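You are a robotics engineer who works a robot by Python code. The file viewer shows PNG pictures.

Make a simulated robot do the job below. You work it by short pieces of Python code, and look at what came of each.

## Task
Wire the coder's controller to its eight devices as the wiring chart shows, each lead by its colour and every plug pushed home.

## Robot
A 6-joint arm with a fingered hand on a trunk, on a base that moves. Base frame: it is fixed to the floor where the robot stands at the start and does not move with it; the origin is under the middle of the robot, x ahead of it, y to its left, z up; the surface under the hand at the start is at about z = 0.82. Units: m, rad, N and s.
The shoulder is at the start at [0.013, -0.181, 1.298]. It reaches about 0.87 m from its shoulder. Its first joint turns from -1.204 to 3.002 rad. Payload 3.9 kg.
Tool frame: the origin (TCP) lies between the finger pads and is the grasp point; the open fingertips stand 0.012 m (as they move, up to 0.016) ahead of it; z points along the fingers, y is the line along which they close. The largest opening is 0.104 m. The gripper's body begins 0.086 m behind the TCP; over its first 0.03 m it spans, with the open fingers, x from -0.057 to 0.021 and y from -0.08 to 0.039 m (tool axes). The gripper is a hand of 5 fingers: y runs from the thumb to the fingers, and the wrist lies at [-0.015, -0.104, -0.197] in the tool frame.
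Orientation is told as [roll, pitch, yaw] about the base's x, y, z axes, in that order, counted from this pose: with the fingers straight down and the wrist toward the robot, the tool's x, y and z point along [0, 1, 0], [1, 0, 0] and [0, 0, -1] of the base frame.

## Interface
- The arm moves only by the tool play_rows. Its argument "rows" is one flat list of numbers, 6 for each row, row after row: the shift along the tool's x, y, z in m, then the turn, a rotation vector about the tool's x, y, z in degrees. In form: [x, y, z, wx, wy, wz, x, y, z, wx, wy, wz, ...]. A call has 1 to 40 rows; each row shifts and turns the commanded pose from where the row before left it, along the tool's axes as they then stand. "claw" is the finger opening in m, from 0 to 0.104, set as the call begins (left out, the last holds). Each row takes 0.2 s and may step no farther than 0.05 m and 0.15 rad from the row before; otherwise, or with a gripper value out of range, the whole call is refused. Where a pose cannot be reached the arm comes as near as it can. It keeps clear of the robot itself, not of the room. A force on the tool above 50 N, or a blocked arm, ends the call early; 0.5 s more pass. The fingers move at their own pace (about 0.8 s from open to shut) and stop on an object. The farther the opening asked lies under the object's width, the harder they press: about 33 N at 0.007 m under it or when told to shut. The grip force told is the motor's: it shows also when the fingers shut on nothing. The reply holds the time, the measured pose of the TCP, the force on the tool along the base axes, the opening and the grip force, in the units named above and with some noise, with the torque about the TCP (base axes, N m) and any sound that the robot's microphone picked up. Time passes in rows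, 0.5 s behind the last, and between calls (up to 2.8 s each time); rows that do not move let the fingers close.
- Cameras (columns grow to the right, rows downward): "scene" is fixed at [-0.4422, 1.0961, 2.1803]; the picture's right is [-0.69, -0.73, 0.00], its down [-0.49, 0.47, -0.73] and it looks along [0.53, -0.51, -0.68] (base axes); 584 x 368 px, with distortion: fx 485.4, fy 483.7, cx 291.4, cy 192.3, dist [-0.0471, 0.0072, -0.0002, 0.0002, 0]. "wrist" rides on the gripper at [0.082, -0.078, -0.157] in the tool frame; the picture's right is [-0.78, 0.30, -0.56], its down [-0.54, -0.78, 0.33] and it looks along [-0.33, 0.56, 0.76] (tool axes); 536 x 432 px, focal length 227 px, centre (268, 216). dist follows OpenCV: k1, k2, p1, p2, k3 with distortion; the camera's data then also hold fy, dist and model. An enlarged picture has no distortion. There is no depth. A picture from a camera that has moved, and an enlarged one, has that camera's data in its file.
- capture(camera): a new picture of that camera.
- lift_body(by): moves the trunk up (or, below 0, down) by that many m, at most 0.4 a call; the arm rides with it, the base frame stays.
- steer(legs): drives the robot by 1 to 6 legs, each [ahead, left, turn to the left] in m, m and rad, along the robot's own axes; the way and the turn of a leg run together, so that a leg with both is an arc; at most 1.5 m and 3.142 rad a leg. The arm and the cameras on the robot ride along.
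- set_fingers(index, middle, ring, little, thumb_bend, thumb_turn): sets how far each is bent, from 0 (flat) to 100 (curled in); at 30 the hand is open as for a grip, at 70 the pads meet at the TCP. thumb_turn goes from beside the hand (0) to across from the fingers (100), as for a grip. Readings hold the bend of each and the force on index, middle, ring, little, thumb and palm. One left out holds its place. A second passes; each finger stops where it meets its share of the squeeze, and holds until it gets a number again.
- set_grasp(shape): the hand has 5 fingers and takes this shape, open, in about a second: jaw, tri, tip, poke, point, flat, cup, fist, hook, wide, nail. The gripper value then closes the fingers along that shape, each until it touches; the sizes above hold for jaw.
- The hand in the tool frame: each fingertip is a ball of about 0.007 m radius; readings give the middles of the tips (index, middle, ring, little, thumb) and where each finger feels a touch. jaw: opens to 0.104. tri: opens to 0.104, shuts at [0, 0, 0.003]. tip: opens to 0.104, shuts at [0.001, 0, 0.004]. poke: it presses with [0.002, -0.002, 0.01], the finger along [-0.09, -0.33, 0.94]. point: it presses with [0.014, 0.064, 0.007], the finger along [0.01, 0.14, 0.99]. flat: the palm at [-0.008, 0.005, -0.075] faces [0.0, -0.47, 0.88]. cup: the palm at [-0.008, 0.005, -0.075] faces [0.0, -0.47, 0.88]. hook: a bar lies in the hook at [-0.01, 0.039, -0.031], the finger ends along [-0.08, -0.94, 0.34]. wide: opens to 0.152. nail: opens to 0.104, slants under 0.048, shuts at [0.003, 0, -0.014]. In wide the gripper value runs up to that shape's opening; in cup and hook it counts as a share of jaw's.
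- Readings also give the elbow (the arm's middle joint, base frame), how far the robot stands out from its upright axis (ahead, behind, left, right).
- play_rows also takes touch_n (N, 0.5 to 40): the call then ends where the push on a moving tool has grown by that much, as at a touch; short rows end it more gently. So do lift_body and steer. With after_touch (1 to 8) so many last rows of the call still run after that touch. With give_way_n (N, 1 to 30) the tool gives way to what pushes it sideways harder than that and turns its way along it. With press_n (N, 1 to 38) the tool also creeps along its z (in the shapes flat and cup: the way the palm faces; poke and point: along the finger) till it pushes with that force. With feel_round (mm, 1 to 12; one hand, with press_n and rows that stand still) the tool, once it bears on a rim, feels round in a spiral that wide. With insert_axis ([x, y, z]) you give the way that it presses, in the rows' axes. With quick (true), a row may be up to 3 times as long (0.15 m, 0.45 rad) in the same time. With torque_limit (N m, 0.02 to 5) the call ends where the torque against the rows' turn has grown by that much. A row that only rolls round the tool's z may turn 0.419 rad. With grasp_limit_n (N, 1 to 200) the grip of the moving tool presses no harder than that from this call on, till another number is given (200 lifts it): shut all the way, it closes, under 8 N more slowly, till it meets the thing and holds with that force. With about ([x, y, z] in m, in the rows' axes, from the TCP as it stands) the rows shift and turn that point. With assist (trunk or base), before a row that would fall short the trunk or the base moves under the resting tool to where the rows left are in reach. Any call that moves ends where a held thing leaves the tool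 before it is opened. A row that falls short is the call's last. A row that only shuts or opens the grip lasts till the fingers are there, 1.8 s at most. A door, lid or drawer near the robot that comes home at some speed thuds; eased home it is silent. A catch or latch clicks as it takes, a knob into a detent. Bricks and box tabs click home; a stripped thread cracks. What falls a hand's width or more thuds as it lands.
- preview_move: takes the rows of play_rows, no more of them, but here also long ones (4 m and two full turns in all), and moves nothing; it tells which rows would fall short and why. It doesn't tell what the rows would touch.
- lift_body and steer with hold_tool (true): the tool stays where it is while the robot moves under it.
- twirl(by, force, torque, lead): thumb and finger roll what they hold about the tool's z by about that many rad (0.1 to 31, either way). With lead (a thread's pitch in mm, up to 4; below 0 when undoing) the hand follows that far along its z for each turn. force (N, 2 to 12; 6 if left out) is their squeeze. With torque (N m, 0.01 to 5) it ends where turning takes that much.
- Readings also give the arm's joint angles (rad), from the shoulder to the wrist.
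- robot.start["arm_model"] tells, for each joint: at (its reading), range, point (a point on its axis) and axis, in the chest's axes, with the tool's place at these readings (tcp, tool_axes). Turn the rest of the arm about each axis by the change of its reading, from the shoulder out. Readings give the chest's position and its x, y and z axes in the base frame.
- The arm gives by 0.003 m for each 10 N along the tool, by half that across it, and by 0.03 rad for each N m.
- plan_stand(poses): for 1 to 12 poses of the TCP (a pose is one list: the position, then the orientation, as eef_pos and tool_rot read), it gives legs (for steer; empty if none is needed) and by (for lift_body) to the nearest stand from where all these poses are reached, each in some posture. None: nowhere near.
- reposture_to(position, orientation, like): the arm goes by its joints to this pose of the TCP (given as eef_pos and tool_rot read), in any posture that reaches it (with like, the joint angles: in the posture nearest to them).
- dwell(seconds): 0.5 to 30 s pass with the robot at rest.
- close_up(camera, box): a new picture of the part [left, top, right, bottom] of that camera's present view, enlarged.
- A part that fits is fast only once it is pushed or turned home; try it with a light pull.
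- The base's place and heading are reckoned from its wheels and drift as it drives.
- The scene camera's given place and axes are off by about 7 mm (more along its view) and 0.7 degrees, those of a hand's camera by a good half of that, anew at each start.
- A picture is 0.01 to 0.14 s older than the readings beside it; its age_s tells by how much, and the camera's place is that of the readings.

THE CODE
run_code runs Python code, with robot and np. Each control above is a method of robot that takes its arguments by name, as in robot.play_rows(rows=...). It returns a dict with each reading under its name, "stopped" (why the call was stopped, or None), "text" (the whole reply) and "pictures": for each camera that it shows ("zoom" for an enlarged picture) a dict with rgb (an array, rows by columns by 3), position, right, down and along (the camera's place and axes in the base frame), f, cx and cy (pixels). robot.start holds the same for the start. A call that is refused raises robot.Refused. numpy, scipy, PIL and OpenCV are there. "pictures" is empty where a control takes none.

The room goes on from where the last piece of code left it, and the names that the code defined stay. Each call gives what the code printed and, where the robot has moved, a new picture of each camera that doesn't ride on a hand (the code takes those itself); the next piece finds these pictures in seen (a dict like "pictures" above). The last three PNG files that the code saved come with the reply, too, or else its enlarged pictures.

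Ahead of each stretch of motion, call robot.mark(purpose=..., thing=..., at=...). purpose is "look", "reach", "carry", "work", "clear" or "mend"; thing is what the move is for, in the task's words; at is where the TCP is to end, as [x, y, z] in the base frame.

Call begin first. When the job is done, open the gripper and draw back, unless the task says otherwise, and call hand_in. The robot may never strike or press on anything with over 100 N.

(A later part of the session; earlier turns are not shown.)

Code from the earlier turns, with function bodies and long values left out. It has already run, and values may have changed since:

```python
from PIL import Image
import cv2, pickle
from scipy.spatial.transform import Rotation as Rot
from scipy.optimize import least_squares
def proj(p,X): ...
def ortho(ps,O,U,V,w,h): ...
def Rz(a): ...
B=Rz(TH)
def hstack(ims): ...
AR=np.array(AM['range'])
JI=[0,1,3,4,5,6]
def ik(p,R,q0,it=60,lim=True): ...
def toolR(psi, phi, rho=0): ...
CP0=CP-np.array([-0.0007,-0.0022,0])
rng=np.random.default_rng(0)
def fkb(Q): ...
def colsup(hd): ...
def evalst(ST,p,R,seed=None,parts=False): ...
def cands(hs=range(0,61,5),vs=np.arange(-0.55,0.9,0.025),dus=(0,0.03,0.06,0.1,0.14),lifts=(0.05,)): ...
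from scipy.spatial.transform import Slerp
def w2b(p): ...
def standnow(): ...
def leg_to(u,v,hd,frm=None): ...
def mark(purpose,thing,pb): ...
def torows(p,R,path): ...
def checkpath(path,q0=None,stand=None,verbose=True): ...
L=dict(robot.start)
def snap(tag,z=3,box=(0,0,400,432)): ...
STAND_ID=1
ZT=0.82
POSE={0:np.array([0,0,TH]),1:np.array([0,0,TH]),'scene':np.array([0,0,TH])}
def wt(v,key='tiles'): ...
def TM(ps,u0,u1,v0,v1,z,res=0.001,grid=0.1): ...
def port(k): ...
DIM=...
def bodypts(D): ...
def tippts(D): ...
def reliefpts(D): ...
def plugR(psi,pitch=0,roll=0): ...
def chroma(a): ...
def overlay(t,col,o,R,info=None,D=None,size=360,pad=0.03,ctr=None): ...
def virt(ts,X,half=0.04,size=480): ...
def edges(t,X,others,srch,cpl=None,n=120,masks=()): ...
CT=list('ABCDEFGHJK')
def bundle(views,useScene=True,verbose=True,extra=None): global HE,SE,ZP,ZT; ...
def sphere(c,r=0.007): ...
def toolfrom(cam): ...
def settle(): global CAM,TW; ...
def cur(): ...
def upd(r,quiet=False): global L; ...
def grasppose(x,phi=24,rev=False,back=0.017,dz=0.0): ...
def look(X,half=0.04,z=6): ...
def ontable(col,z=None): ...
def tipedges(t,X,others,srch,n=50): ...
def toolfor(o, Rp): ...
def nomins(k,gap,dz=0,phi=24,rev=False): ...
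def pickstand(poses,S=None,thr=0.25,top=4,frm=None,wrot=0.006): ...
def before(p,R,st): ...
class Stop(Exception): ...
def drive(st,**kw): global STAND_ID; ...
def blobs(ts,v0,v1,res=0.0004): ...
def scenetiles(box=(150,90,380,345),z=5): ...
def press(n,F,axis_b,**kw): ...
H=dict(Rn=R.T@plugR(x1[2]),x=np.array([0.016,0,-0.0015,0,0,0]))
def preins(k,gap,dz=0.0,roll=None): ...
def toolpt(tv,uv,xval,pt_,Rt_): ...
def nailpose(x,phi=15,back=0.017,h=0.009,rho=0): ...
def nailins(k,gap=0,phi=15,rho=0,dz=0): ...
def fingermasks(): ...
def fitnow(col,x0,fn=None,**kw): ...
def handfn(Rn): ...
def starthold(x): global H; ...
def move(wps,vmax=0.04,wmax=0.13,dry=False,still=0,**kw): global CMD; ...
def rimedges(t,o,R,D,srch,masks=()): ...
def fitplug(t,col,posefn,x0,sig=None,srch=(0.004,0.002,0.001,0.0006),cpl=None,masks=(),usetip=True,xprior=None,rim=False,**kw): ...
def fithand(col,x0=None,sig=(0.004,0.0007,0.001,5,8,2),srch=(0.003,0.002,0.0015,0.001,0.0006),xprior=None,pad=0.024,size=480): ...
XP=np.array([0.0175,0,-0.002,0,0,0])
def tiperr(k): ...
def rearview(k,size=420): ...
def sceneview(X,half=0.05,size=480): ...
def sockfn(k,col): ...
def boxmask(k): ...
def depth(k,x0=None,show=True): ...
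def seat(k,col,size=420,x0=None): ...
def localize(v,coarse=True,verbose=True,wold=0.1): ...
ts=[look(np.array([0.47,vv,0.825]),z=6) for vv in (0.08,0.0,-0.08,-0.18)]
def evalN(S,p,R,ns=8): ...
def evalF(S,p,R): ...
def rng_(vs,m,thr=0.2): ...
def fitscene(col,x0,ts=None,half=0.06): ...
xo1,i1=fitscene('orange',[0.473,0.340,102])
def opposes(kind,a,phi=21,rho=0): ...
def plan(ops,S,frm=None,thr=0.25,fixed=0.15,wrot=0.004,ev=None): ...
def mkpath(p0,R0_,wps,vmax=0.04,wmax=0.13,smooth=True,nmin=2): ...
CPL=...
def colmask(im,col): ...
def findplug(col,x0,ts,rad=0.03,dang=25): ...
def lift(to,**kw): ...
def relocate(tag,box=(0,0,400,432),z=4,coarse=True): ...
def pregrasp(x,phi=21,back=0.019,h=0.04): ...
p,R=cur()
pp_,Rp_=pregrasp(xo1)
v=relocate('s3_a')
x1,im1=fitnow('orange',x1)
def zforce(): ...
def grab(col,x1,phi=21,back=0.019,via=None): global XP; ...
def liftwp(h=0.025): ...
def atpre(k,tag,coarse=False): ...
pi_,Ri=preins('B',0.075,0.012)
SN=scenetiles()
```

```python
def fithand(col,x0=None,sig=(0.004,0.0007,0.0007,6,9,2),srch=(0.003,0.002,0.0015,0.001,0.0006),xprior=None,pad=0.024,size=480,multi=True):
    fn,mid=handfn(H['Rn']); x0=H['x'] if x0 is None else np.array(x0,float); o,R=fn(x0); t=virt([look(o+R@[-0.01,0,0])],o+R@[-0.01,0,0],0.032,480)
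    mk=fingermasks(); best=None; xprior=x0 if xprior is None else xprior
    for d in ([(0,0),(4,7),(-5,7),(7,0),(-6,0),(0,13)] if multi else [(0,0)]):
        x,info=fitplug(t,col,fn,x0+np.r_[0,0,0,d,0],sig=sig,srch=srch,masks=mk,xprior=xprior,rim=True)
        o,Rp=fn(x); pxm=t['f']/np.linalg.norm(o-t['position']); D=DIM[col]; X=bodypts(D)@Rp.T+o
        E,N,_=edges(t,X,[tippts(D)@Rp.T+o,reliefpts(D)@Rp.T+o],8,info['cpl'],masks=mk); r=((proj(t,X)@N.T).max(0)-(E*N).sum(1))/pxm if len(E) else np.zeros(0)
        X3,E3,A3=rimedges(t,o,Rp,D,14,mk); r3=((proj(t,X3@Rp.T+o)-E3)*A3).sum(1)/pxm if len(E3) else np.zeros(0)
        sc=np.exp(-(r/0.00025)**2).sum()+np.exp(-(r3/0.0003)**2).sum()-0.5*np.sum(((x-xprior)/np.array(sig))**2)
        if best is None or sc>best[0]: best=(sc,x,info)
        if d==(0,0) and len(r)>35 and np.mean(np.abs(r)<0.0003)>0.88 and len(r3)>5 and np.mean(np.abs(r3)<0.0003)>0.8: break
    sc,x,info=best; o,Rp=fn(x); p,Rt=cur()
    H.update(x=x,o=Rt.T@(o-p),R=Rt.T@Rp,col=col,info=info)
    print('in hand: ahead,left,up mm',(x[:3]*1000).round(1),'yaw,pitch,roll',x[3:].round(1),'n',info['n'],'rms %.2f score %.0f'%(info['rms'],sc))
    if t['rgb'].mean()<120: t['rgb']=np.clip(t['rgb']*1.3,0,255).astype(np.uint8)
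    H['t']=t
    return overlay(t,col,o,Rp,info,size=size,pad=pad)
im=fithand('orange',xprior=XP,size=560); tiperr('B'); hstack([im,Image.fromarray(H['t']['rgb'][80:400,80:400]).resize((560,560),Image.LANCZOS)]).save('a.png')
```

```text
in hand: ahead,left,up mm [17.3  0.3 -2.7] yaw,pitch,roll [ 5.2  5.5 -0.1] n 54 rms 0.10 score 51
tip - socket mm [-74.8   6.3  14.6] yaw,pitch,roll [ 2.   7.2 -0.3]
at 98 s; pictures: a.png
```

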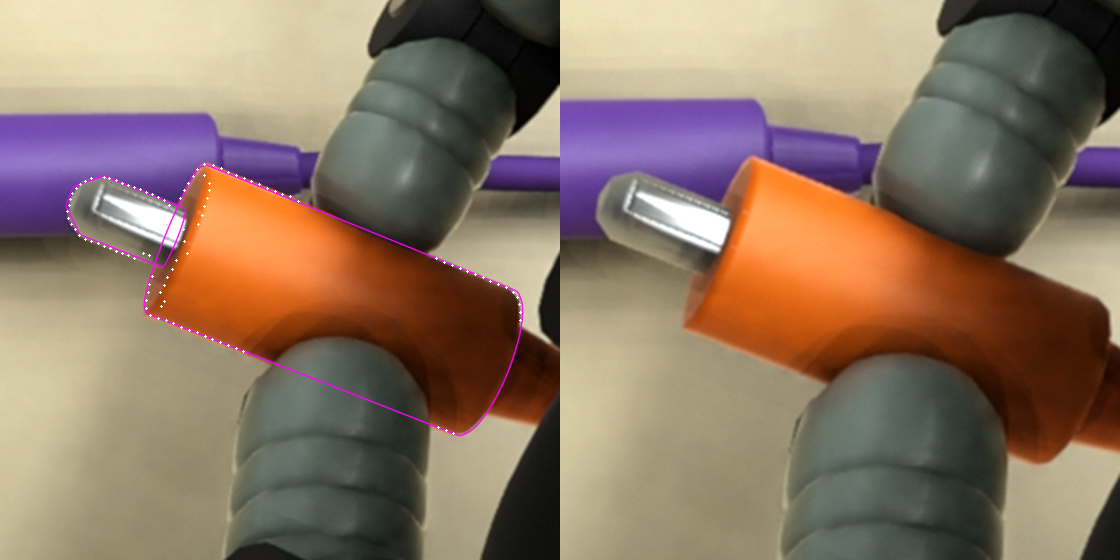

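```python
def approach(k,gap=0.005):
    pi_,Ri=preins(k,gap); mark('work','%s lead plug into %s'%(H['col'],NAME[k]),preins(k,-DIM[H['col']]['Lt'])[0])
    p,R=cur(); pe=preins(k,-DIM[H['col']]['Lt']-0.008); mg,we,ez,q=checkpath(mkpath(p,R,[(pi_,Ri),pe]),verbose=False)
    pv=robot.preview_move(rows=torows(p,R,mkpath(p,R,[(pi_,Ri),pe])))
    if 'every row is in reach' not in pv['text']: print(pv['text']); raise Stop('reach')
    print('   end q',q[JI].round(2))
    move([(pi_+[-0.02,0,0],Ri,0.02),(pi_,Ri,0.008)])
    im=fithand(H['col'],xprior=XP,size=360,multi=False); tiperr(k); return im
def enter(k,deep=0.007,dz=0.0,dv=0.0):
    p,R=cur(); e=tiperr(k); p1=p-[0,e[1]-dv,e[2]-dz]+[max(0,-e[0]-0.0025),0,0]
    move([(p1,R),(np.r_[p[0]-e[0]+deep,p1[1:]],R)],vmax=0.002,touch_n=4); return tiperr(k)
def home(k,F=16,n=7,lim=25):
    r=press(n,F,[1,0,0],claw=0.0,grasp_limit_n=lim); e=tiperr(k); return ('snap' in r['text'] or 'click' in r['text']),e
NAME=dict(guard='guard switch OUT',enc='encoder OUT',photo='photo eye OUT',power='laser head POWER',data='laser head DATA',video='touch screen VIDEO',usb='touch screen USB',beacon='beacon INPUT',extr='extractor INPUT',conv='conveyor drive NET',**{k:'controller port '+k for k in CT})
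im1=approach('B'); e=enter('B'); im2=rearview('B',360); hstack([im1,im2]).save('a.png')
if e[0]>0.002: print(home('B')); hstack([im1,im2,depth('B',[0.0095,0,0])]).save('a.png')
```

```text
end q [ 0.39  0.61  0.87 -0.15 -1.35  2.05]
t 100.5 stop None tcp [702.6  37.3 857.4] rd-cam [ 0.2 -1.   1.1] F [-0.6  0.3 -0.4] w 0.0076 g 5.8 ff 5.4 5.3
    ['touch: [[0.0028, 0.0036, -0.0124], -, -, -, [0.0014, -0.0097, -0.0131]]']
    miss mm [-0.3  0.1  0.3] deg [ 0.1  -0.03 -0.15] margin 0.51
in hand: ahead,left,up mm [16.9  0.3 -2.9] yaw,pitch,roll [ 6.7  9.5 -1.1] n 53 rms 0.21 score 43
tip - socket mm [-5.6  0.7  1.9] yaw,pitch,roll [ 1.4  4.  -0.7]
tip - socket mm [-5.6  0.7  1.9] yaw,pitch,roll [ 1.4  4.  -0.7]
t 103.8 stop stopped in row 9: the force on the tool changed by as much as was asked; the commanded pose now lies on the row's line, as far along as the tool got tcp [711.8  36.5 856. ] rd-cam [ 1.6 -0.7 -0.1] F [-2.   3.   0.8] w 0.0056 g 11.4 ff 11.8 13.7
    ['touch: [[0.0004, 0.0038, -0.0092], -, -, -, [0.0026, -0.0089, -0.0101]]', "stopped in row 9: the force on the tool changed by as much as was asked; the commanded pose now lies on the row's line, as far along as the tool got"]
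    miss mm [-3.5 -0.2  0.4] deg [-0.03  0.01  0.13] margin 0.59
tip - socket mm [ 3.5 -0.1  0.4] yaw,pitch,roll [ 1.5  4.  -0.7]
t 105.5 stop None tcp [715.7  37.  855.2] rd-cam [ 0.7 -2.7  0.6] F [-12.4   3.3  -0.1] w 0.0048 g 25.1 ff 24.1 26.9
    ['mean force: [-11.04, -0.84, 0.04]', 'touch: [[0.0018, 0.0039, -0.0102], -, -, -, [0.0021, -0.0084, -0.0113]]']
tip - socket mm [ 7.5  0.4 -0.4] yaw,pitch,roll [ 1.4  3.8 -0.7]
(False, array([ 0.007,  0.   , -0.   ]))
depth mm, yaw, pitch [ 4.1  5.6 10.5] 29 0.1
at 105 s; pictures: scene, a.png
```

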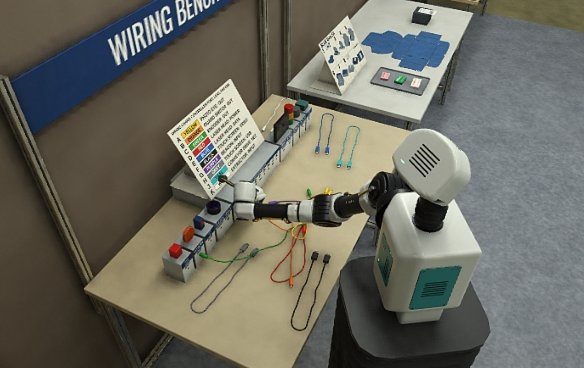

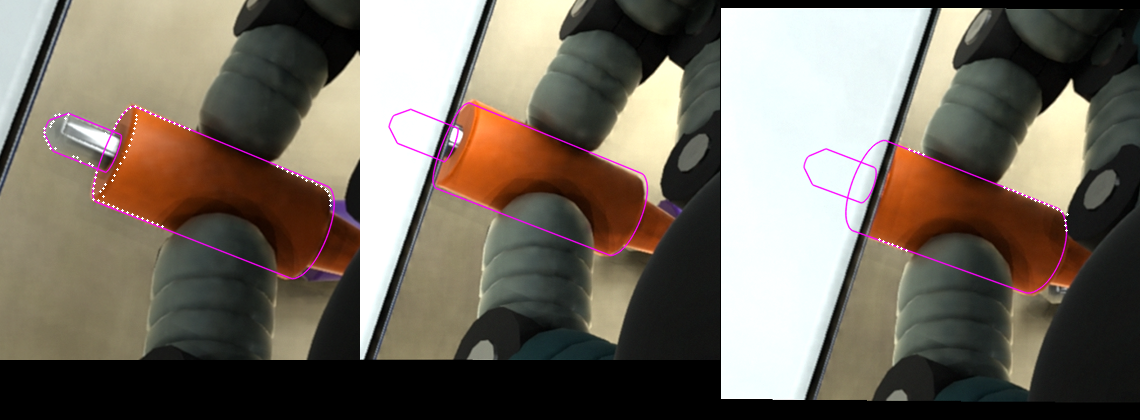

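```python
p,R=cur(); move([(p+[-0.002,0.0012,0.0035],R)],vmax=0.002,still=1); tiperr('B')
def depth(k,x0=None,size=420):
    col=H['col']; fn=sockfn(k,col); p,R=cur(); o=p+R@H['o']; Rp=R@H['R']
    x0=np.array([(o+Rp[:,0]*DIM[col]['Lt']-port(k))[0]-0.001,0,0]) if x0 is None else np.array(x0,float); o,Rp=fn(x0)
    t=virt([look(o-0.015*Rp[:,0])],o-0.015*Rp[:,0],0.03,480)
    if t['rgb'].mean()<110: t['rgb']=np.clip(t['rgb']*1.4,0,255).astype(np.uint8)
    x,info=fitplug(t,col,fn,x0,sig=(0.01,10,10),masks=fingermasks()+[boxmask(k)],usetip=False,cpl=H['info']['cpl'],rim=True); print('depth mm, yaw, pitch',(x*[1000,1,1]).round(1),info['n'],round(info['rms'],2))
    H['sock']=x
    return hstack([Image.fromarray(t['rgb']).resize((size,size)),overlay(t,col,*fn(x),info,size=size,ctr=o-0.015*Rp[:,0])])
depth('B',[0.004,2,3],520).save('a.png')
```

```text
t 106.6 stop None tcp [715.1  38.2 857.1] rd-cam [ 1.8 -2.6  1.3] F [-9.4  1.8 -1.7] w 0.0048 g 24.5 ff 23.6 25.5
    ['touch: [[0.0007, 0.0041, -0.0093], -, -, -, [0.0023, -0.0084, -0.011]]']
    miss mm [ 1.4 -0.1 -1.6] deg [-0.04  0.16 -0.14] margin 0.63
tip - socket mm [6.9 1.5 1.4] yaw,pitch,roll [ 1.3  3.7 -0.7]
depth mm, yaw, pitch [-3.8 11.3 23.7] 28 0.2
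at 107 s; pictures: scene, a.png
```

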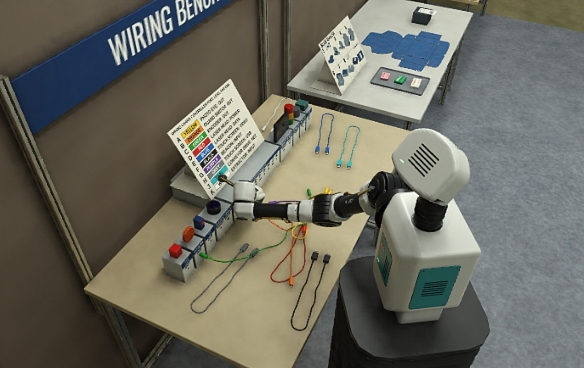

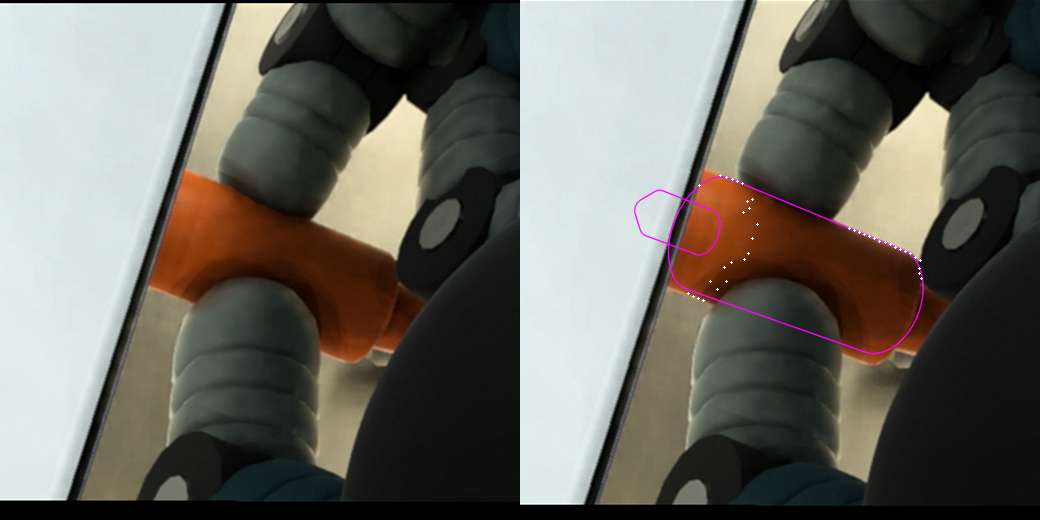

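```python
def depth(k,x0=None,size=420):
    col=H['col']; fn=sockfn(k,col); p,R=cur(); o=p+R@H['o']; Rp=R@H['R']
    x0=np.array([(o+Rp[:,0]*DIM[col]['Lt']-port(k))[0]-0.002,0,0]) if x0 is None else np.array(x0,float); o,Rp=fn(x0)
    t=virt([look(o-0.015*Rp[:,0])],o-0.015*Rp[:,0],0.03,480)
    if t['rgb'].mean()<110: t['rgb']=np.clip(t['rgb']*1.4,0,255).astype(np.uint8)
    x,info=fitplug(t,col,fn,x0,sig=(0.01,6,6),masks=fingermasks()+[boxmask(k)],usetip=False,cpl=H['info']['cpl']); print('depth mm, yaw, pitch',(x*[1000,1,1]).round(1),info['n'],round(info['rms'],2))
    H['sock']=x
    return overlay(t,col,*fn(x),info,size=size,ctr=o-0.015*Rp[:,0])
i1=depth('B',[0.005,0,0]); print(home('B',20,6)); hstack([i1,depth('B',[0.009,0,0])]).save('a.png')
```

```text
depth mm, yaw, pitch [ 4.7 -0.1  1.7] 29 0.06
t 108.1 stop None tcp [721.2  38.7 858.5] rd-cam [ 2.  -3.6  1.1] F [-16.1   5.3   2. ] w 0.0048 g 24.8 ff 24.9 27.8
    ['mean force: [-13.86, -1.86, -0.81]', 'touch: [[0.0007, 0.0038, -0.011], -, -, -, [0.0015, -0.0093, -0.0113]]', 'heard: snap']
tip - socket mm [13.   2.1  2.8] yaw,pitch,roll [ 1.4  3.7 -0.6]
(True, array([0.013, 0.002, 0.003]))
depth mm, yaw, pitch [10.5 -0.   0. ] 16 0.13
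at 108 s; pictures: scene, a.png
```

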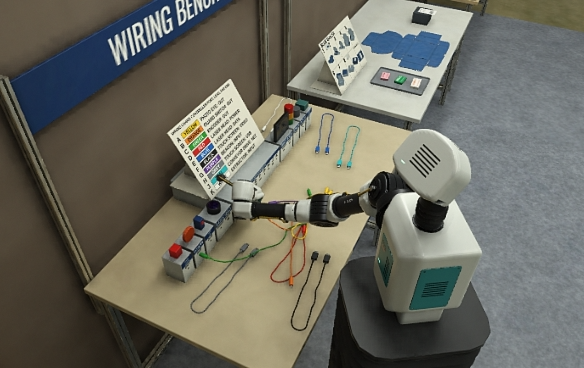

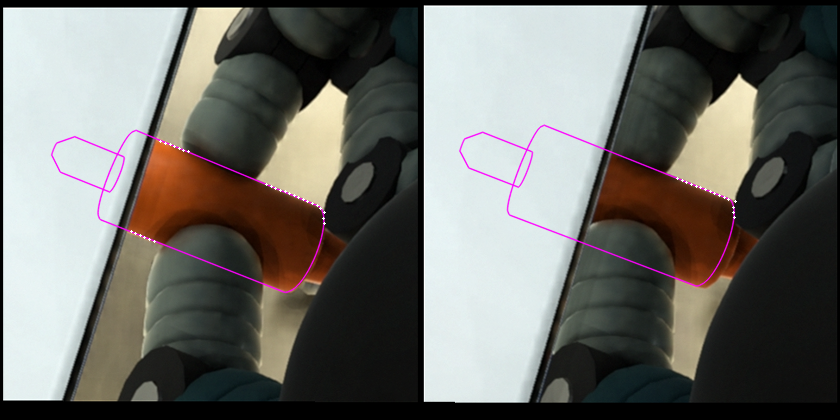

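```python
def pull(k):
    r=press(5,1.5,[-1,0,0]); F=B.T@np.array(r['force']); e=tiperr(k); return F[0],e
def release(claw=0.026): return upd(robot.play_rows(rows=[0.]*6,claw=claw))
print(pull('B')); i1=depth('B',[0.009,0,0])
p,R=cur(); mark('clear','orange lead plug',p+[-0.085,0.02,0.06]); release()
move([(p+[-0.008,0,0.03],R,0.015),(p+[-0.10,0.02,0.06],toolR(18,22))],vmax=0.035)
v=relocate('s3_c',box=(0,0,330,432),z=4,coarse=False)
hstack([i1,seat('B','orange')]).save('a.png')
SN=scenetiles(); TM(SN,0.33,0.55,0.0,0.4,0.826,res=0.0004,grid=0.02).save('b.png')
```

```text
t 109.3 stop None tcp [718.   39.  858.6] rd-cam [ 2.5 -1.7 -0.1] F [ 4.   2.  -3.1] w 0.0044 g 25.1 ff 22.8 23.3
    ['mean force: [-1.46, 1.16, -1.36]', 'touch: [[0.0032, 0.0035, -0.0111], -, -, -, [0.0033, -0.0095, -0.0116]]']
tip - socket mm [9.8 2.4 2.9] yaw,pitch,roll [ 1.5  3.8 -0.6]
(np.float64(3.977562567617022), array([0.01 , 0.002, 0.003]))
depth mm, yaw, pitch [ 6.2 -5.7  7. ] 4 9
t 111.0 stop None tcp [718.1  39.8 859.1] rd-cam [ 0.6 -3.2  0.7] F [ 0.1 -0.5 -0.5] w 0.0271 g 0.1 ff 0.1 0.1
    ['mean force: [0.63, 0.91, -0.3]']
t 113.7 stop None tcp [619.7  56.1 919.1] rd-cam [ 0.6 -1.3  0.3] F [ 0.2  0.3 -1.1] w 0.0261 g 0.0 ff 0.0 0.0
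    miss mm [ 1.7 -2.9  0.5] deg [ 0.13  0.39 -0.6 ] margin 0.42
located; shift mm [-2.1 -0. ] yaw 0.15 stand [ 0.033  0.39  32.559  0.03 ] resid dv,dz {'power': (0.6, -0.3), 'data': (0.3, -0.0), 'A': (-0.0, 0.1), 'C': (-0.1, 0.2), 'D': (-0.1, 0.4), 'E': (0.1, 0.5), 'F': (0.2, 0.6), 'G': (0.2, 0.6), 'H': (0.4, 0.7), 'J': (0.7, 0.9), 'K': (1.1, 1.0)}
B depth mm, yaw, pitch [ 9.8 -0.9  0.4] 99 0.1
at 114 s; pictures: scene, a.png, b.png
```

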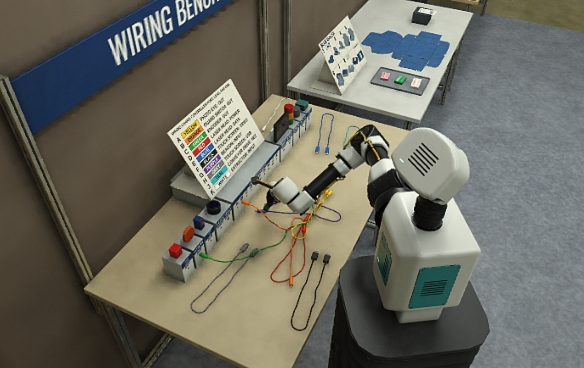

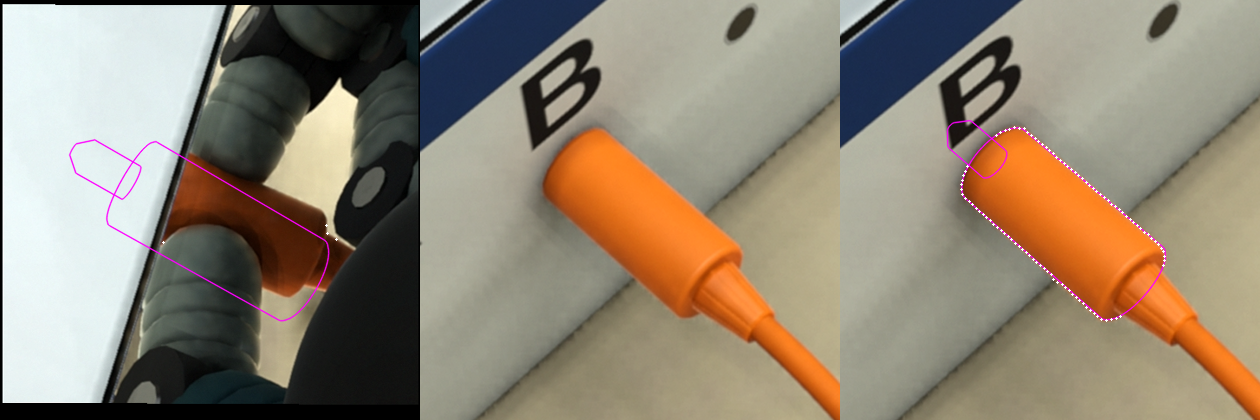

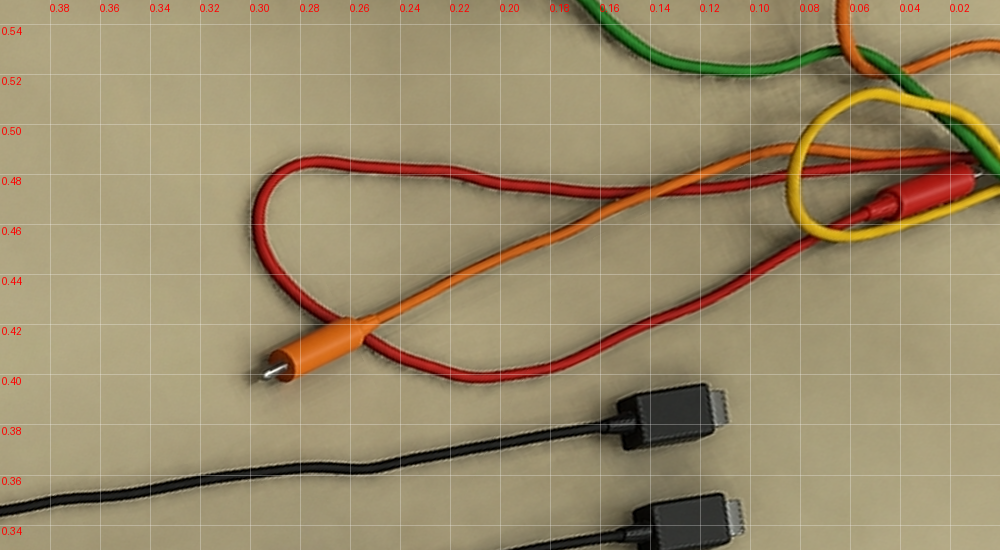

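```python
xo2,i2=fitscene('orange',[0.403,0.286,113])
mark('reach','orange lead plug',nailpose(xo2,21,0.018)[0])
p,R=cur(); pp_,Rp_=pregrasp(xo2,back=0.012)
move([((p+pp_)/2+[0,0,0.025],toolR(65,21)),(pp_,Rp_)],claw=0.024)
fnp=lambda x:(np.array([x[0],x[1],ZT+0.0065]),plugR(x[2],x[3]))
x1,im1=fitnow('orange',np.r_[xo2,-5],fn=fnp,rim=True,sig=(0.01,0.01,10,5))
p,R=cur(); ts=[look(ontable('orange')(x1)[0],z=3)]
hstack([im1,TM(ts,0.36,0.47,0.22,0.33,0.823,res=0.00025,grid=0.02)]).save('a.png')
```

```text
orange [403.5 288.5] 114.3 89 0.32
NOT MOVED 0.0 0.1444218741990565 1.2351120759077427 would fall short: row 1, 2, 3, 4, 6 (row 1: the arm can't take that pose from this posture; short by 0.005 m and 0.035 rad; another posture of the arm reaches the last pose; with assist the robot looks for a place from which the rows are in reach)
fingertips at the last pose, as now bent (base frame): [[0.305, 0.404, 0.861], [0.304, 0.371, 0.888], [0.315, 0.357, 0.889], [0.323, 0.347, 0.892], [0.276, 0.374, 0.861]]
Traceback (most recent call last):
  File "code77", line 4, in <module>
    move([((p+pp_)/2+[0,0,0.025],toolR(65,21)),(pp_,Rp_)],claw=0.024)
    ~~~~^^^^^^^^^^^^^^^^^^^^^^^^^^^^^^^^^^^^^^^^^^^^^^^^^^^^^^^^^^^^^
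  File "code51", line 10, in move
    print('NOT MOVED',mg,we,ez,pv['text']); raise Stop('path')
                                            ^^^^^^^^^^^^^^^^^^
Stop: path
at 114 s; pictures: scene
```

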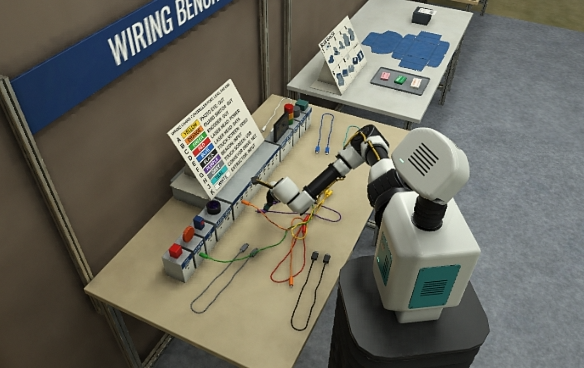

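```python
print(np.array(L['joint angles'])[JI],L['elbow'])
p,R=cur(); s=standnow()
def allsol(stand,p,R,n=120):
    lo,hi=AR[:,0],AR[:,1]; Q0=lo+(hi-lo)*rng.random((n,7)); m,Q,W=evalst([stand]*n,p,R,Q0); out=[]
    for j in np.argsort(-m):
        if m[j]>-0.9 and not any(np.abs(Q[j]-o[1]).max()<0.1 for o in out): out.append((m[j],Q[j],W[j,2]))
    return out
for nm,(a,b) in dict(now=(p,R),mid=((p+pp_)/2+[0,0,0.025],toolR(65,21)),pre=(pp_,Rp_)).items():
    print(nm)
    for m,q,e in allsol(s,a,b): print('   %.2f'%m,q[JI].round(2),e.round(2))
Image.new('RGB',(8,8)).save('a.png')
```

```text
[-0.7    1.306  1.888  0.312 -1.255  2.681] [0.2892, 0.055, 1.243]
now
   0.11 [-0.9   1.89  1.64 -2.37  0.89 -0.29] [0.39 0.04 1.37]
   0.09 [-0.59  1.56  1.66 -2.49  1.09 -0.61] [ 0.34 -0.02  1.31]
   -0.05 [-0.8   1.44  1.87  0.37 -1.17  2.81] [ 0.31 -0.04  1.28]
   -0.05 [-0.67  1.28  1.86  0.31 -1.24  2.65] [ 0.28 -0.04  1.24]
mid
pre
   0.27 [-0.87  0.86  2.13  0.29 -0.42  0.94] [ 0.15 -0.04  1.17]
at 114 s; pictures: a.png
```

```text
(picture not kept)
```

```python
def chestnow(): return w2b(L['chest position']),B.T@np.array(L['chest axes']).T
def jstats(Q,cp,cr):
    p,R,ax,pt=fkb(Q); J=np.concatenate([np.cross(ax,p[:,None]-pt),0.25*ax],2); sv=np.linalg.svd(J,compute_uv=False)[:,-1]
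    ec=pt[:,2]+CP0; dcol=np.hypot(np.maximum(np.hypot(np.maximum(np.abs(ec[:,0])-0.09,0),np.maximum(np.abs(ec[:,1])-0.085,0))-0.085,0),np.maximum(ec[:,2]-1.05,0))
    return p@cr.T+cp,cr@R,sv,pt@cr.T+cp,dcol,np.linalg.det(J)
def jplan(pe,Re,qe=None,rise=0.03,umax_=0.66,verbose=True,wlin=1.0,hold=False,q0=None,start=None,ch=None):
    cp,cr=chestnow() if ch is None else ch; p0,R0_=cur() if start is None else start; q0=np.array(L['joint angles'] if q0 is None else q0,float)
    if qe is None:
        sols=allsol(standnow(),pe,Re); sols=[s_ for s_ in sols if s_[0]>0.0 and np.sign(s_[1][5])==np.sign(q0[5])]
        qe=min(sols,key=lambda s_:np.linalg.norm(s_[1]-q0)-2*min(s_[0],0.3))[1]
    qe,_=ik(cr.T@(pe-cp),cr.T@Re,qe); n=25; t=np.linspace(0,1,n); bas=np.c_[np.sin(np.pi*t),np.sin(2*np.pi*t),np.sin(3*np.pi*t)]
    def traj(x,t_=None):
        tt=t if t_ is None else t_; b=np.c_[np.sin(np.pi*tt),np.sin(2*np.pi*tt),np.sin(3*np.pi*tt)]
        Q=q0+(qe-q0)*tt[:,None]; Q[:,JI]+=b@x.reshape(3,6); return Q
    e0=p0-jstats(q0[None],cp,cr)[0][0]; sl=Slerp([0,1],Rot.from_matrix([R0_,Re]))(t).as_matrix(); w=np.minimum(1,np.minimum(t,1-t)*5)
    sg=np.sign(jstats(qe[None],cp,cr)[5][0])
    def res(x):
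        Q=traj(x); P,RR,sv,W,dc,det=jstats(Q,cp,cr); P=P+e0*(1-t)[:,None]; lin=p0+(pe-p0)*t[:,None]; lin[:,2]+=rise*np.sin(np.pi*t)
        zmin=np.minimum(p0[2],pe[2])+min(rise,0.03)*w
        tilt=np.einsum('nij,nij->ni',RR[:,2:3],sl[:,2:3])[:,0]
        return np.r_[wlin*(P-lin).ravel()*8,(RR[:,2]-sl[:,2]).ravel()*(1.5 if hold else 0.7),100*np.maximum(0,zmin-P[:,2]),100*np.maximum(0,P[:,0]-max(umax_,p0[0],pe[0])),150*np.maximum(0,0.035-sv*np.sign(det)*sg)*w,
            10*np.maximum(0,0.15-np.minimum(Q-AR[:,0],AR[:,1]-Q)[:,JI]).ravel(),40*np.maximum(0,0.92-W[:,2,2]),40*np.maximum(0,0.09-dc),0.3*x]
    so=least_squares(res,np.zeros(18),max_nfev=40); tt=np.linspace(0,1,61); Q=traj(so.x,tt); P,RR,sv,W,dc,det=jstats(Q,cp,cr)
    P=P+e0*(1-tt)[:,None]; dR=Rot.from_matrix(R0_@RR[0].T).as_rotvec(); RR=Rot.from_rotvec(dR*(1-tt)[:,None]).as_matrix()@RR
    if verbose: print('jplan qe',qe[JI].round(2),'min sv %.3f flips %d elbow %.2f col %.2f'%(sv[4:].min(),(np.diff(np.sign(det))!=0).sum(),W[:,2,2].min(),dc.min()),'max tilt %.0f'%np.degrees(np.arccos(-RR[:,2,2]).max())); print(P[::10].round(3).tolist())
    return [(P[i],RR[i]) for i in range(3,60,3)]+[(pe,Re)]
wp=jplan(pp_,Rp_); move(wp,dry=True)
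Image.new('RGB',(8,8)).save('a.png')
```

```text
jplan qe [-0.85  0.82  2.14  0.33 -0.46  0.87] min sv 0.034 flips 0 elbow 1.07 col 0.21 max tilt 26
[[0.618, 0.056, 0.919], [0.582, 0.095, 0.921], [0.55, 0.131, 0.92], [0.517, 0.156, 0.91], [0.48, 0.202, 0.904], [0.448, 0.242, 0.881], [0.412, 0.269, 0.849]]
path n 19 margin 0.27 err 0.0000 elbow z 1.076 maxdq 0.20 qend [-0.85  0.82  2.14  0.33 -0.46  0.87]
every row is in reach
at 114 s; pictures: scene, a.png
```

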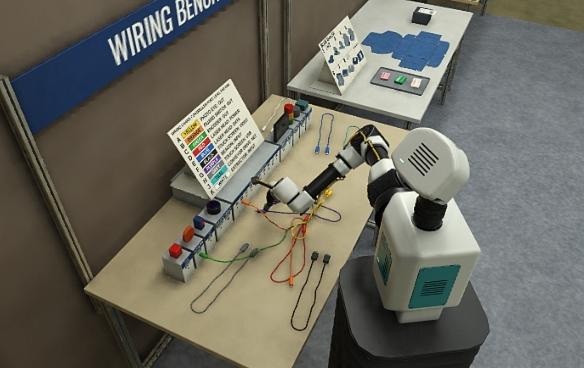

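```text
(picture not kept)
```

```python
move(wp,claw=0.024,wmax=0.14)
fnp=lambda x:(np.array([x[0],x[1],ZT+0.0065]),plugR(x[2],x[3]))
x1,im1=fitnow('orange',np.r_[xo2,-5],fn=fnp,rim=True,sig=(0.01,0.01,10,5))
p,R=cur(); ts=[look(ontable('orange')(x1)[0],z=3)]
hstack([im1,TM(ts,0.36,0.47,0.22,0.33,0.823,res=0.00025,grid=0.02)]).save('a.png')
```

```text
t 118.2 stop None tcp [413.2 266.2 847.2] rd-cam [ 0.   0.4 -0.5] F [ 0.2  0.8 -0.9] w 0.0248 g 0.0 ff 0.0 0.0
    miss mm [ 1.4 -2.3 -2.2] deg [-0.46  0.04  0.05] margin 0.27
fit [402.4 287.4] [115.4  -5.1] n 75 rms 0.09
at 118 s; pictures: scene, a.png
```

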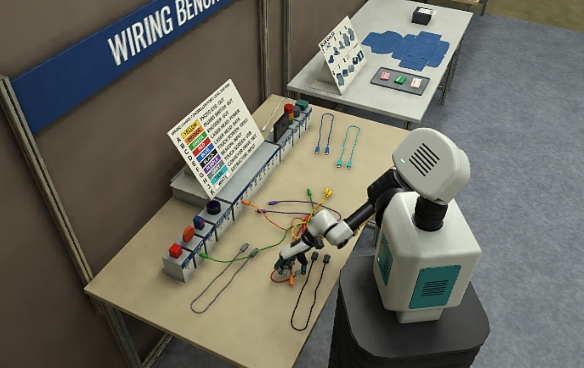

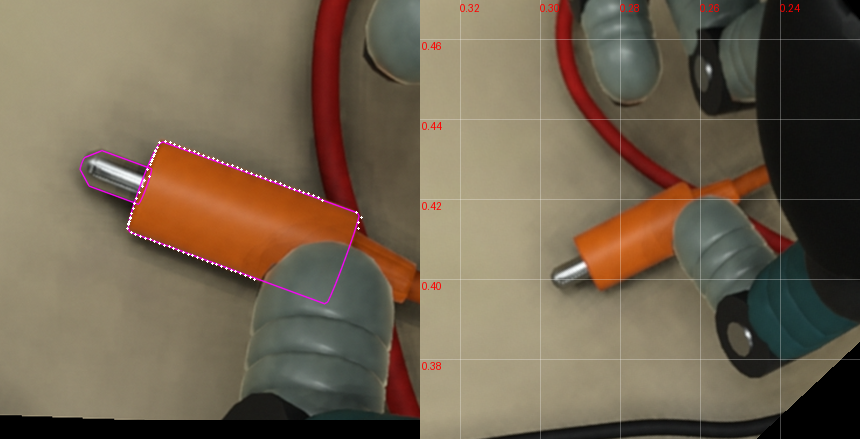

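```python
def grab(col,x1,phi=21,back=0.019,slide=0.0,side=0.0,fn=None):
    pg,Rg=nailpose(x1,phi,back,h=0.0078); Rp=plugR(x1[2]); d=slide*Rp[:,0]+side*Rp[:,1]
    if slide or side: move([(pg+d+[0,0,0.016],Rg,0.012),(pg+d+[0,0,0.0008],Rg,0.005),(pg+[0,0,0.0005],Rg,0.005)])
    else: move([(pg+[0,0,0.016],Rg,0.012),(pg,Rg,0.005)])
    if max(L['finger forces'])<1.0 or max(L['finger forces'])>6: press(3,3,[0,0,-1])
    if max(L['finger forces'])<0.8: press(3,3,[0,0,-1])
    p,R=cur(); tz=[(p+R@np.array(L['fingertips'][k]))[2] for k in (0,4)]; print('   tips z',np.round(tz,4),L['finger forces'])
    x2,im0=fitnow(col,x1,srch=(0.004,0.002,0.001),fn=fn); im0.save('a.png')
    if np.mean(tz)>0.8305: raise Stop('tips too high')
    press(6,3,[0,0,-1],claw=0.0,grasp_limit_n=5)
    starthold(x2); global XP; XP=H['x'].copy(); XP[2]=-0.002; H['x'][2]=-0.002; im=fithand(col,xprior=XP,size=420)
    hstack([im0,im]).save('a.png')
    if not 0.006<L['gripper_width']<0.02: raise Stop('width')
grab('orange',x1[:3],phi=18,back=0.017,slide=0.015)
```

```text
t 120.9 stop None tcp [407.5 273.6 814. ] rd-cam [0.2 1.5 0. ] F [0.4 0.9 2.1] w 0.0244 g 0.1 ff 0.0 1.1
    ['touch: [-, [-0.0085, 0.001, -0.0236], -, -, [-0.0021, -0.0224, -0.0076]]']
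    miss mm [-1.   0.3  0.4] deg [ 0.12 -0.15 -0.17] margin 0.31
   tips z [0.828 0.828] [0.0, 1.2, 0.0, 0.0, 1.1, 0.0]
fit [400.5 286.2] [114.8] n 75 rms 0.21
t 123.0 stop None tcp [408.9 273.5 813.1] rd-cam [-1.6  1.3  1.3] F [-0.9 -0.5  4.2] w 0.0063 g 5.1 ff 10.3 10.0
    ['mean force: [0.15, -0.21, 3.41]', 'touch: [[0.0027, 0.004, -0.012], -, -, -, [0.0039, -0.0105, -0.0136]]']
start [15.   0.8 -0.9]
in hand: ahead,left,up mm [15.2  0.1 -1.9] yaw,pitch,roll [ 1.7 -1.2 -0.2] n 42 rms 0.15 score 34
at 123 s; pictures: scene, a.png
```

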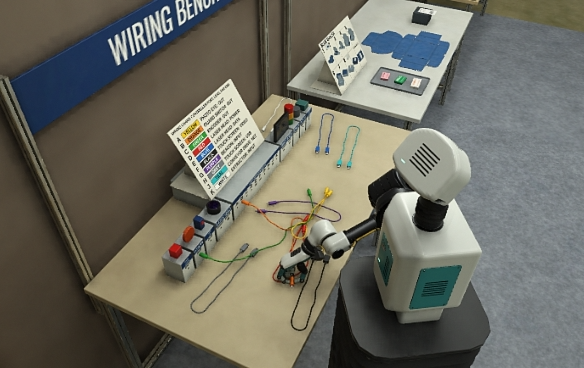

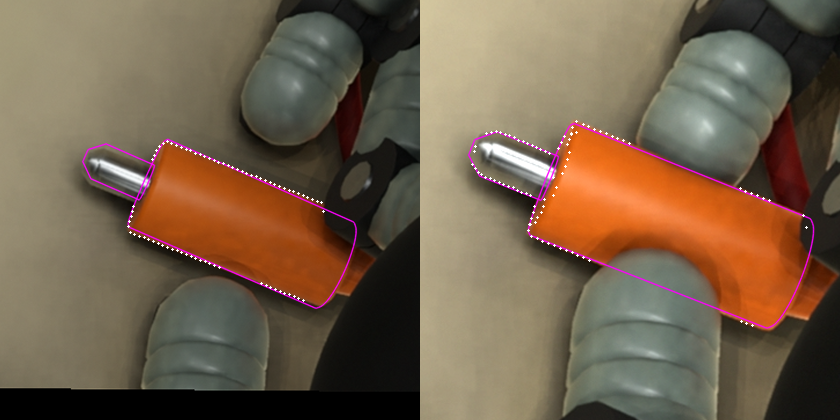

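```python
TM(SN,0.38,0.72,-0.25,0.2,0.826,res=0.0004,grid=0.05).save('a.png')
SZ6=scenetiles((270,185,340,250),6); TM(SZ6,0.38,0.72,-0.25,0.2,0.826,res=0.0004,grid=0.05).save('b.png')
S=cands(hs=np.arange(20,66,2.5),vs=np.arange(0.38,0.8,0.025),dus=(0,0.02),lifts=(0.03,))
stg=pickstand(opposes('ins','guard',phi=19),S,thr=0.3)
```

```text
[ 0.004  0.655 37.5    0.03 ] [0.33 0.32] 0.32
[ 0.01  0.68 35.    0.03] [0.32 0.35] 0.33
[ 0.004  0.655 40.     0.03 ] [0.4  0.31] 0.34
[ 0.019  0.705 32.5    0.03 ] [0.33 0.37] 0.34
at 126 s; pictures: a.png, b.png
```

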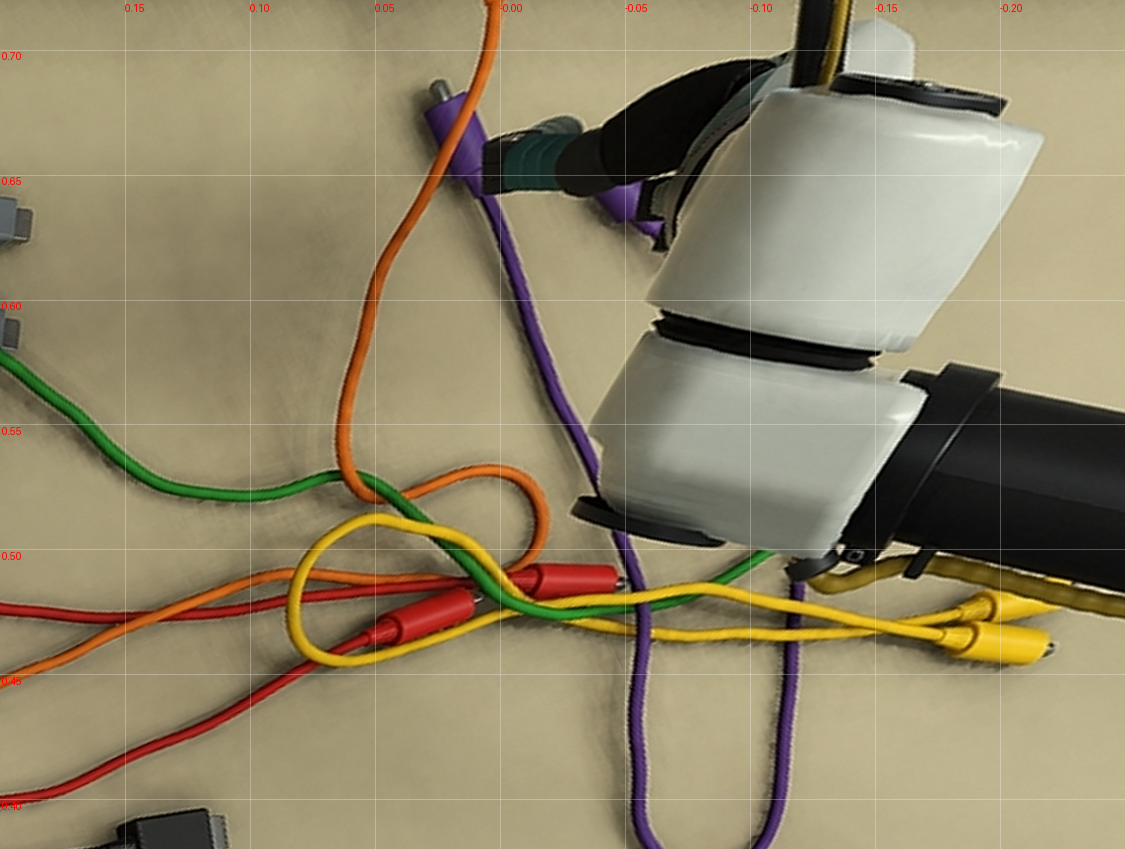

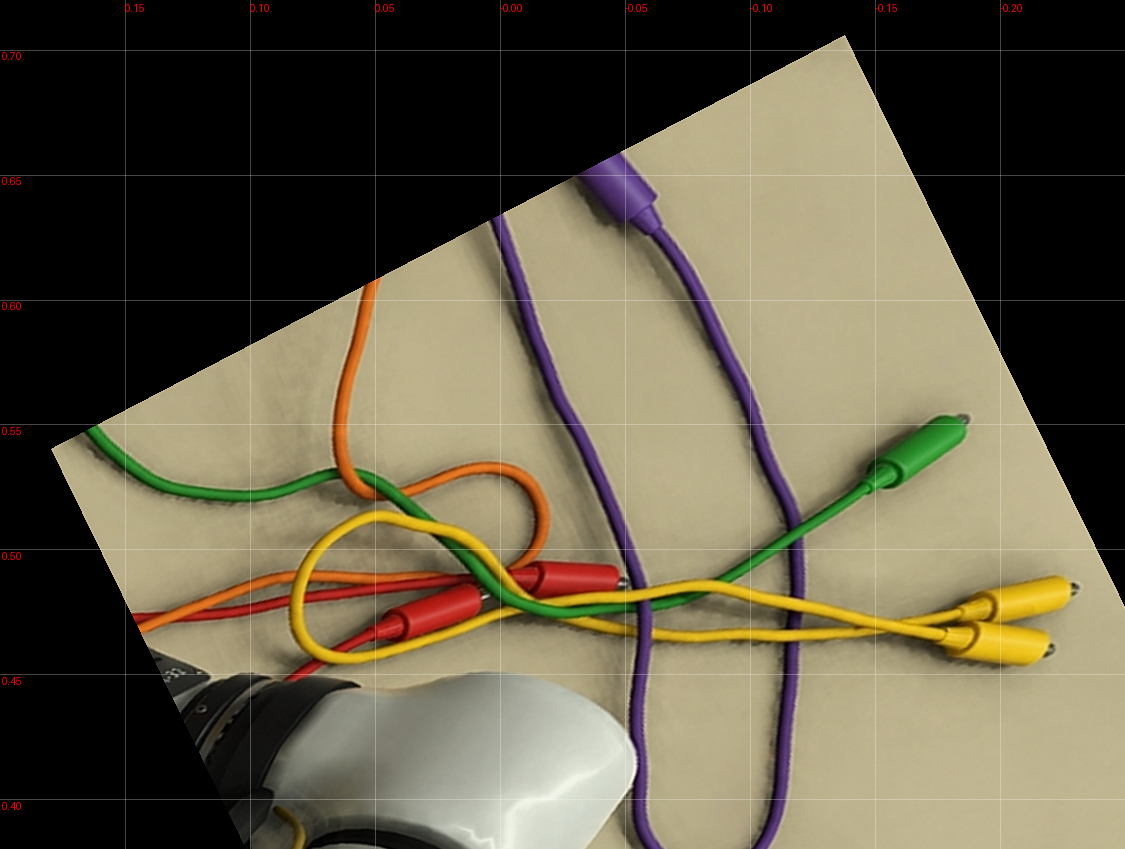

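```python
def arcpts(s,leg,n=21):
    t=np.linspace(0,1,n); out=[]
    for x in t:
        th=leg[2]*x; k=1 if abs(th)<1e-9 else np.sin(th/2)/(th/2); d=k*x*Rz(np.radians(s[2])+th/2)@[leg[0],leg[1],0]; out.append([s[0]+d[0],s[1]+d[1],s[2]+np.degrees(th)])
    return np.array(out)
def clearance(P):
    c=0.275-P[:,0]-colsup(P[:,2])
    for lo,hi in ((0.54,0.595),(-0.75,-0.695)): c=np.minimum(c,np.hypot(0.30-P[:,0],np.maximum(np.maximum(lo-P[:,1],P[:,1]-hi),0))-0.284)
    return c
def legsto(st,via=None):
    s=standnow(); legs=[];P=[]
    for w_ in ([via] if via is not None else [])+[st]:
        lg=leg_to(*w_[:3],frm=s); legs.append(lg); P.append(arcpts(s,lg)); s=np.r_[w_[:3],0]
    return legs,np.vstack(P)
def drive(st,via=None,dry=False,**kw):
    global STAND_ID
    legs,P=legsto(st,via); c=clearance(P); s=standnow(); p,R=cur()
    T=np.array([Rz(np.radians(q[2]-s[2]))@(p-[s[0],s[1],0])+[q[0],q[1],0] for q in P])
    print('   drive clearance %.3f'%c.min(),'tcp u %.3f..%.3f'%(T[:,0].min(),T[:,0].max()),'end',T[-1].round(3))
    if dry: return
    if c.min()<min(0.012,c[0]-0.001): raise Stop('clearance')
    if not kw.get('hold_tool') and T[:,0].max()>0.68 and p[2]<1.05: raise Stop('tcp near devices')
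    r=upd(robot.steer(legs=legs,**kw)); POSE[STAND_ID+1]=POSE[STAND_ID].copy(); STAND_ID+=1; print('   stand',standnow().round(3))
    if r['stopped']: raise Stop(r['stopped'])
    return r
for st in ([-0.003,0.525,45,0.03],[-0.003,0.56,42,0.03],[-0.003,0.6,40,0.03],[0.0,0.655,38,0.03]):
    print(st,[evalst([st],*q,np.array([0,0.6,0,1.3,0,-1.3,2.3]),True)[0].round(2)[0].tolist() for q in opposes('ins','guard',phi=19)]); drive(st,dry=True)
Image.new('RGB',(8,8)).save('a.png')
```

```text
[-0.003, 0.525, 45, 0.03] [[1.78, 0.86, 0.31, 2.57, 0.51, 0.84, 1.09, 0.35, 0.63], [1.41, 0.87, 0.94, 2.68, 0.19, 0.78, 0.82, 0.8, 0.5]]
   drive clearance 0.009 tcp u 0.389..0.409 end [0.389 0.492 0.813]
[-0.003, 0.56, 42, 0.03] [[1.79, 0.86, 0.29, 2.56, 0.56, 0.88, 1.1, 0.34, 0.64], [1.41, 0.88, 0.94, 2.68, 0.23, 0.82, 0.82, 0.8, 0.51]]
   drive clearance 0.005 tcp u 0.387..0.409 end [0.387 0.507 0.813]
[-0.003, 0.6, 40, 0.03] [[1.78, 0.88, 0.29, 2.58, 0.6, 0.92, 1.1, 0.33, 0.66], [1.38, 0.92, 0.95, 2.72, 0.27, 0.85, 0.84, 0.78, 0.57]]
   drive clearance 0.001 tcp u 0.385..0.409 end [0.385 0.533 0.813]
[0.0, 0.655, 38, 0.03] [[1.75, 0.94, 0.3, 2.62, 0.65, 0.97, 1.11, 0.33, 0.7], [1.31, 1.01, 0.97, 2.81, 0.33, 0.86, 0.89, 0.73, 0.69]]
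   drive clearance -0.004 tcp u 0.385..0.409 end [0.385 0.575 0.813]
at 126 s; pictures: a.png
```

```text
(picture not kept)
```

```python
stg=np.array([-0.012,0.54,44,0.03]); drive(stg,dry=True)
mark('carry','orange lead plug to guard switch OUT',preins('guard',0)[0])
pm,Rm=before([0.585,0.42,0.885],toolR(35,18),stg); print(pm)
lw=liftwp(); cp,cr=chestnow(); q0,_=ik(cr.T@(lw[0]-cp),cr.T@lw[1],L['joint angles'])
wp=jplan(pm,Rm,rise=0.015,hold=True,q0=q0,start=lw[:2])
move([lw]+wp,vmax=0.025,wmax=0.12,claw=0.0,grasp_limit_n=12)
drive(stg)
im=fithand('orange',xprior=XP,size=420); v=relocate('s4_a',box=(0,0,400,432),z=4)
hstack([im,Image.fromarray(v['base']['rgb'])]).save('a.png')
SN=scenetiles(); TM(SN,0.27,0.8,-0.5,0.45,0.826).save('b.png')
```

```text
drive clearance 0.011 tcp u 0.380..0.409 end [0.38  0.5   0.813]
[0.594 0.154 0.885]
jplan qe [-0.22  0.59  1.83 -0.13 -1.51  2.  ] min sv 0.048 flips 0 elbow 1.05 col 0.19 max tilt 18
[[0.409, 0.273, 0.838], [0.44, 0.254, 0.853], [0.471, 0.236, 0.866], [0.502, 0.213, 0.876], [0.532, 0.194, 0.882], [0.564, 0.174, 0.885], [0.594, 0.154, 0.885]]
t 131.6 stop None tcp [592.7 155.6 885.3] rd-cam [ 1.7 -1.4 -0.5] F [ 0.6 -0.4 -0.3] w 0.0036 g 11.9 ff 14.1 14.6
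    ['touch: [[0.0051, 0.0036, -0.0123], -, -, -, [0.003, -0.0091, -0.0116]]']
    miss mm [-1.6  1.7  0.3] deg [0.23 0.23 0.12] margin 0.34
   drive clearance 0.011 tcp u 0.583..0.595 end [0.583 0.421 0.885]
Traceback (most recent call last):
  File "code84", line 7, in <module>
    drive(stg)
    ~~~~~^^^^^
  File "code83", line 21, in drive
    if c.min()<min(0.012,c[0]-0.001): raise Stop('clearance')
                                      ^^^^^^^^^^^^^^^^^^^^^^^
Stop: clearance
at 132 s; pictures: scene
```

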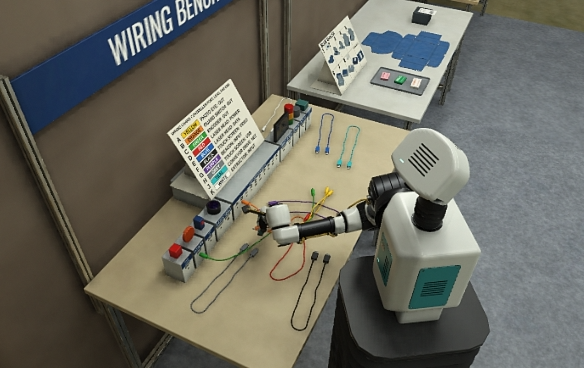

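```python
im0=fithand('orange',xprior=XP,size=420)
stg=np.array([-0.016,0.535,44,0.03]); drive(stg)
im=fithand('orange',xprior=XP,size=420); v=relocate('s4_a',box=(0,0,400,432),z=4)
hstack([im0,im,Image.fromarray(v['base']['rgb'])]).save('a.png')
SN=scenetiles(); TM(SN,0.27,0.8,-0.5,0.45,0.826).save('b.png')
```

```text
in hand: ahead,left,up mm [15.5 -0.1 -2.2] yaw,pitch,roll [11.7  2.7  0.3] n 49 rms 0.11 score 57
   drive clearance 0.013 tcp u 0.579..0.594 end [0.579 0.416 0.885]
t 133.4 stop None tcp [579.5 418.9 885.7] rd-cam [ 1.  -1.6 -0.6] F [ 0.3  1.  -0.1] w 0.0036 g 12.0 ff 14.0 13.7
    ['touch: [[0.0044, 0.0049, -0.0121], -, -, -, [0.0027, -0.0089, -0.0117]]']
   stand [-0.013  0.531 44.076  0.03 ]
in hand: ahead,left,up mm [15.4 -0.1 -2.2] yaw,pitch,roll [12.8  5.   0.2] n 58 rms 0.09 score 67
coarse score 4.8 of 7: yaw -0.4 du 1 dv -1
located; shift mm [-0.3  0.5] yaw 0.03 stand [-0.012  0.534 43.709  0.03 ] resid dv,dz {'guard': (0.1, -0.1), 'photo': (0.0, 0.0), 'power': (-0.1, 0.0), 'data': (-0.0, 0.1), 'A': (-0.1, 0.2)}
at 133 s; pictures: scene, a.png, b.png
```

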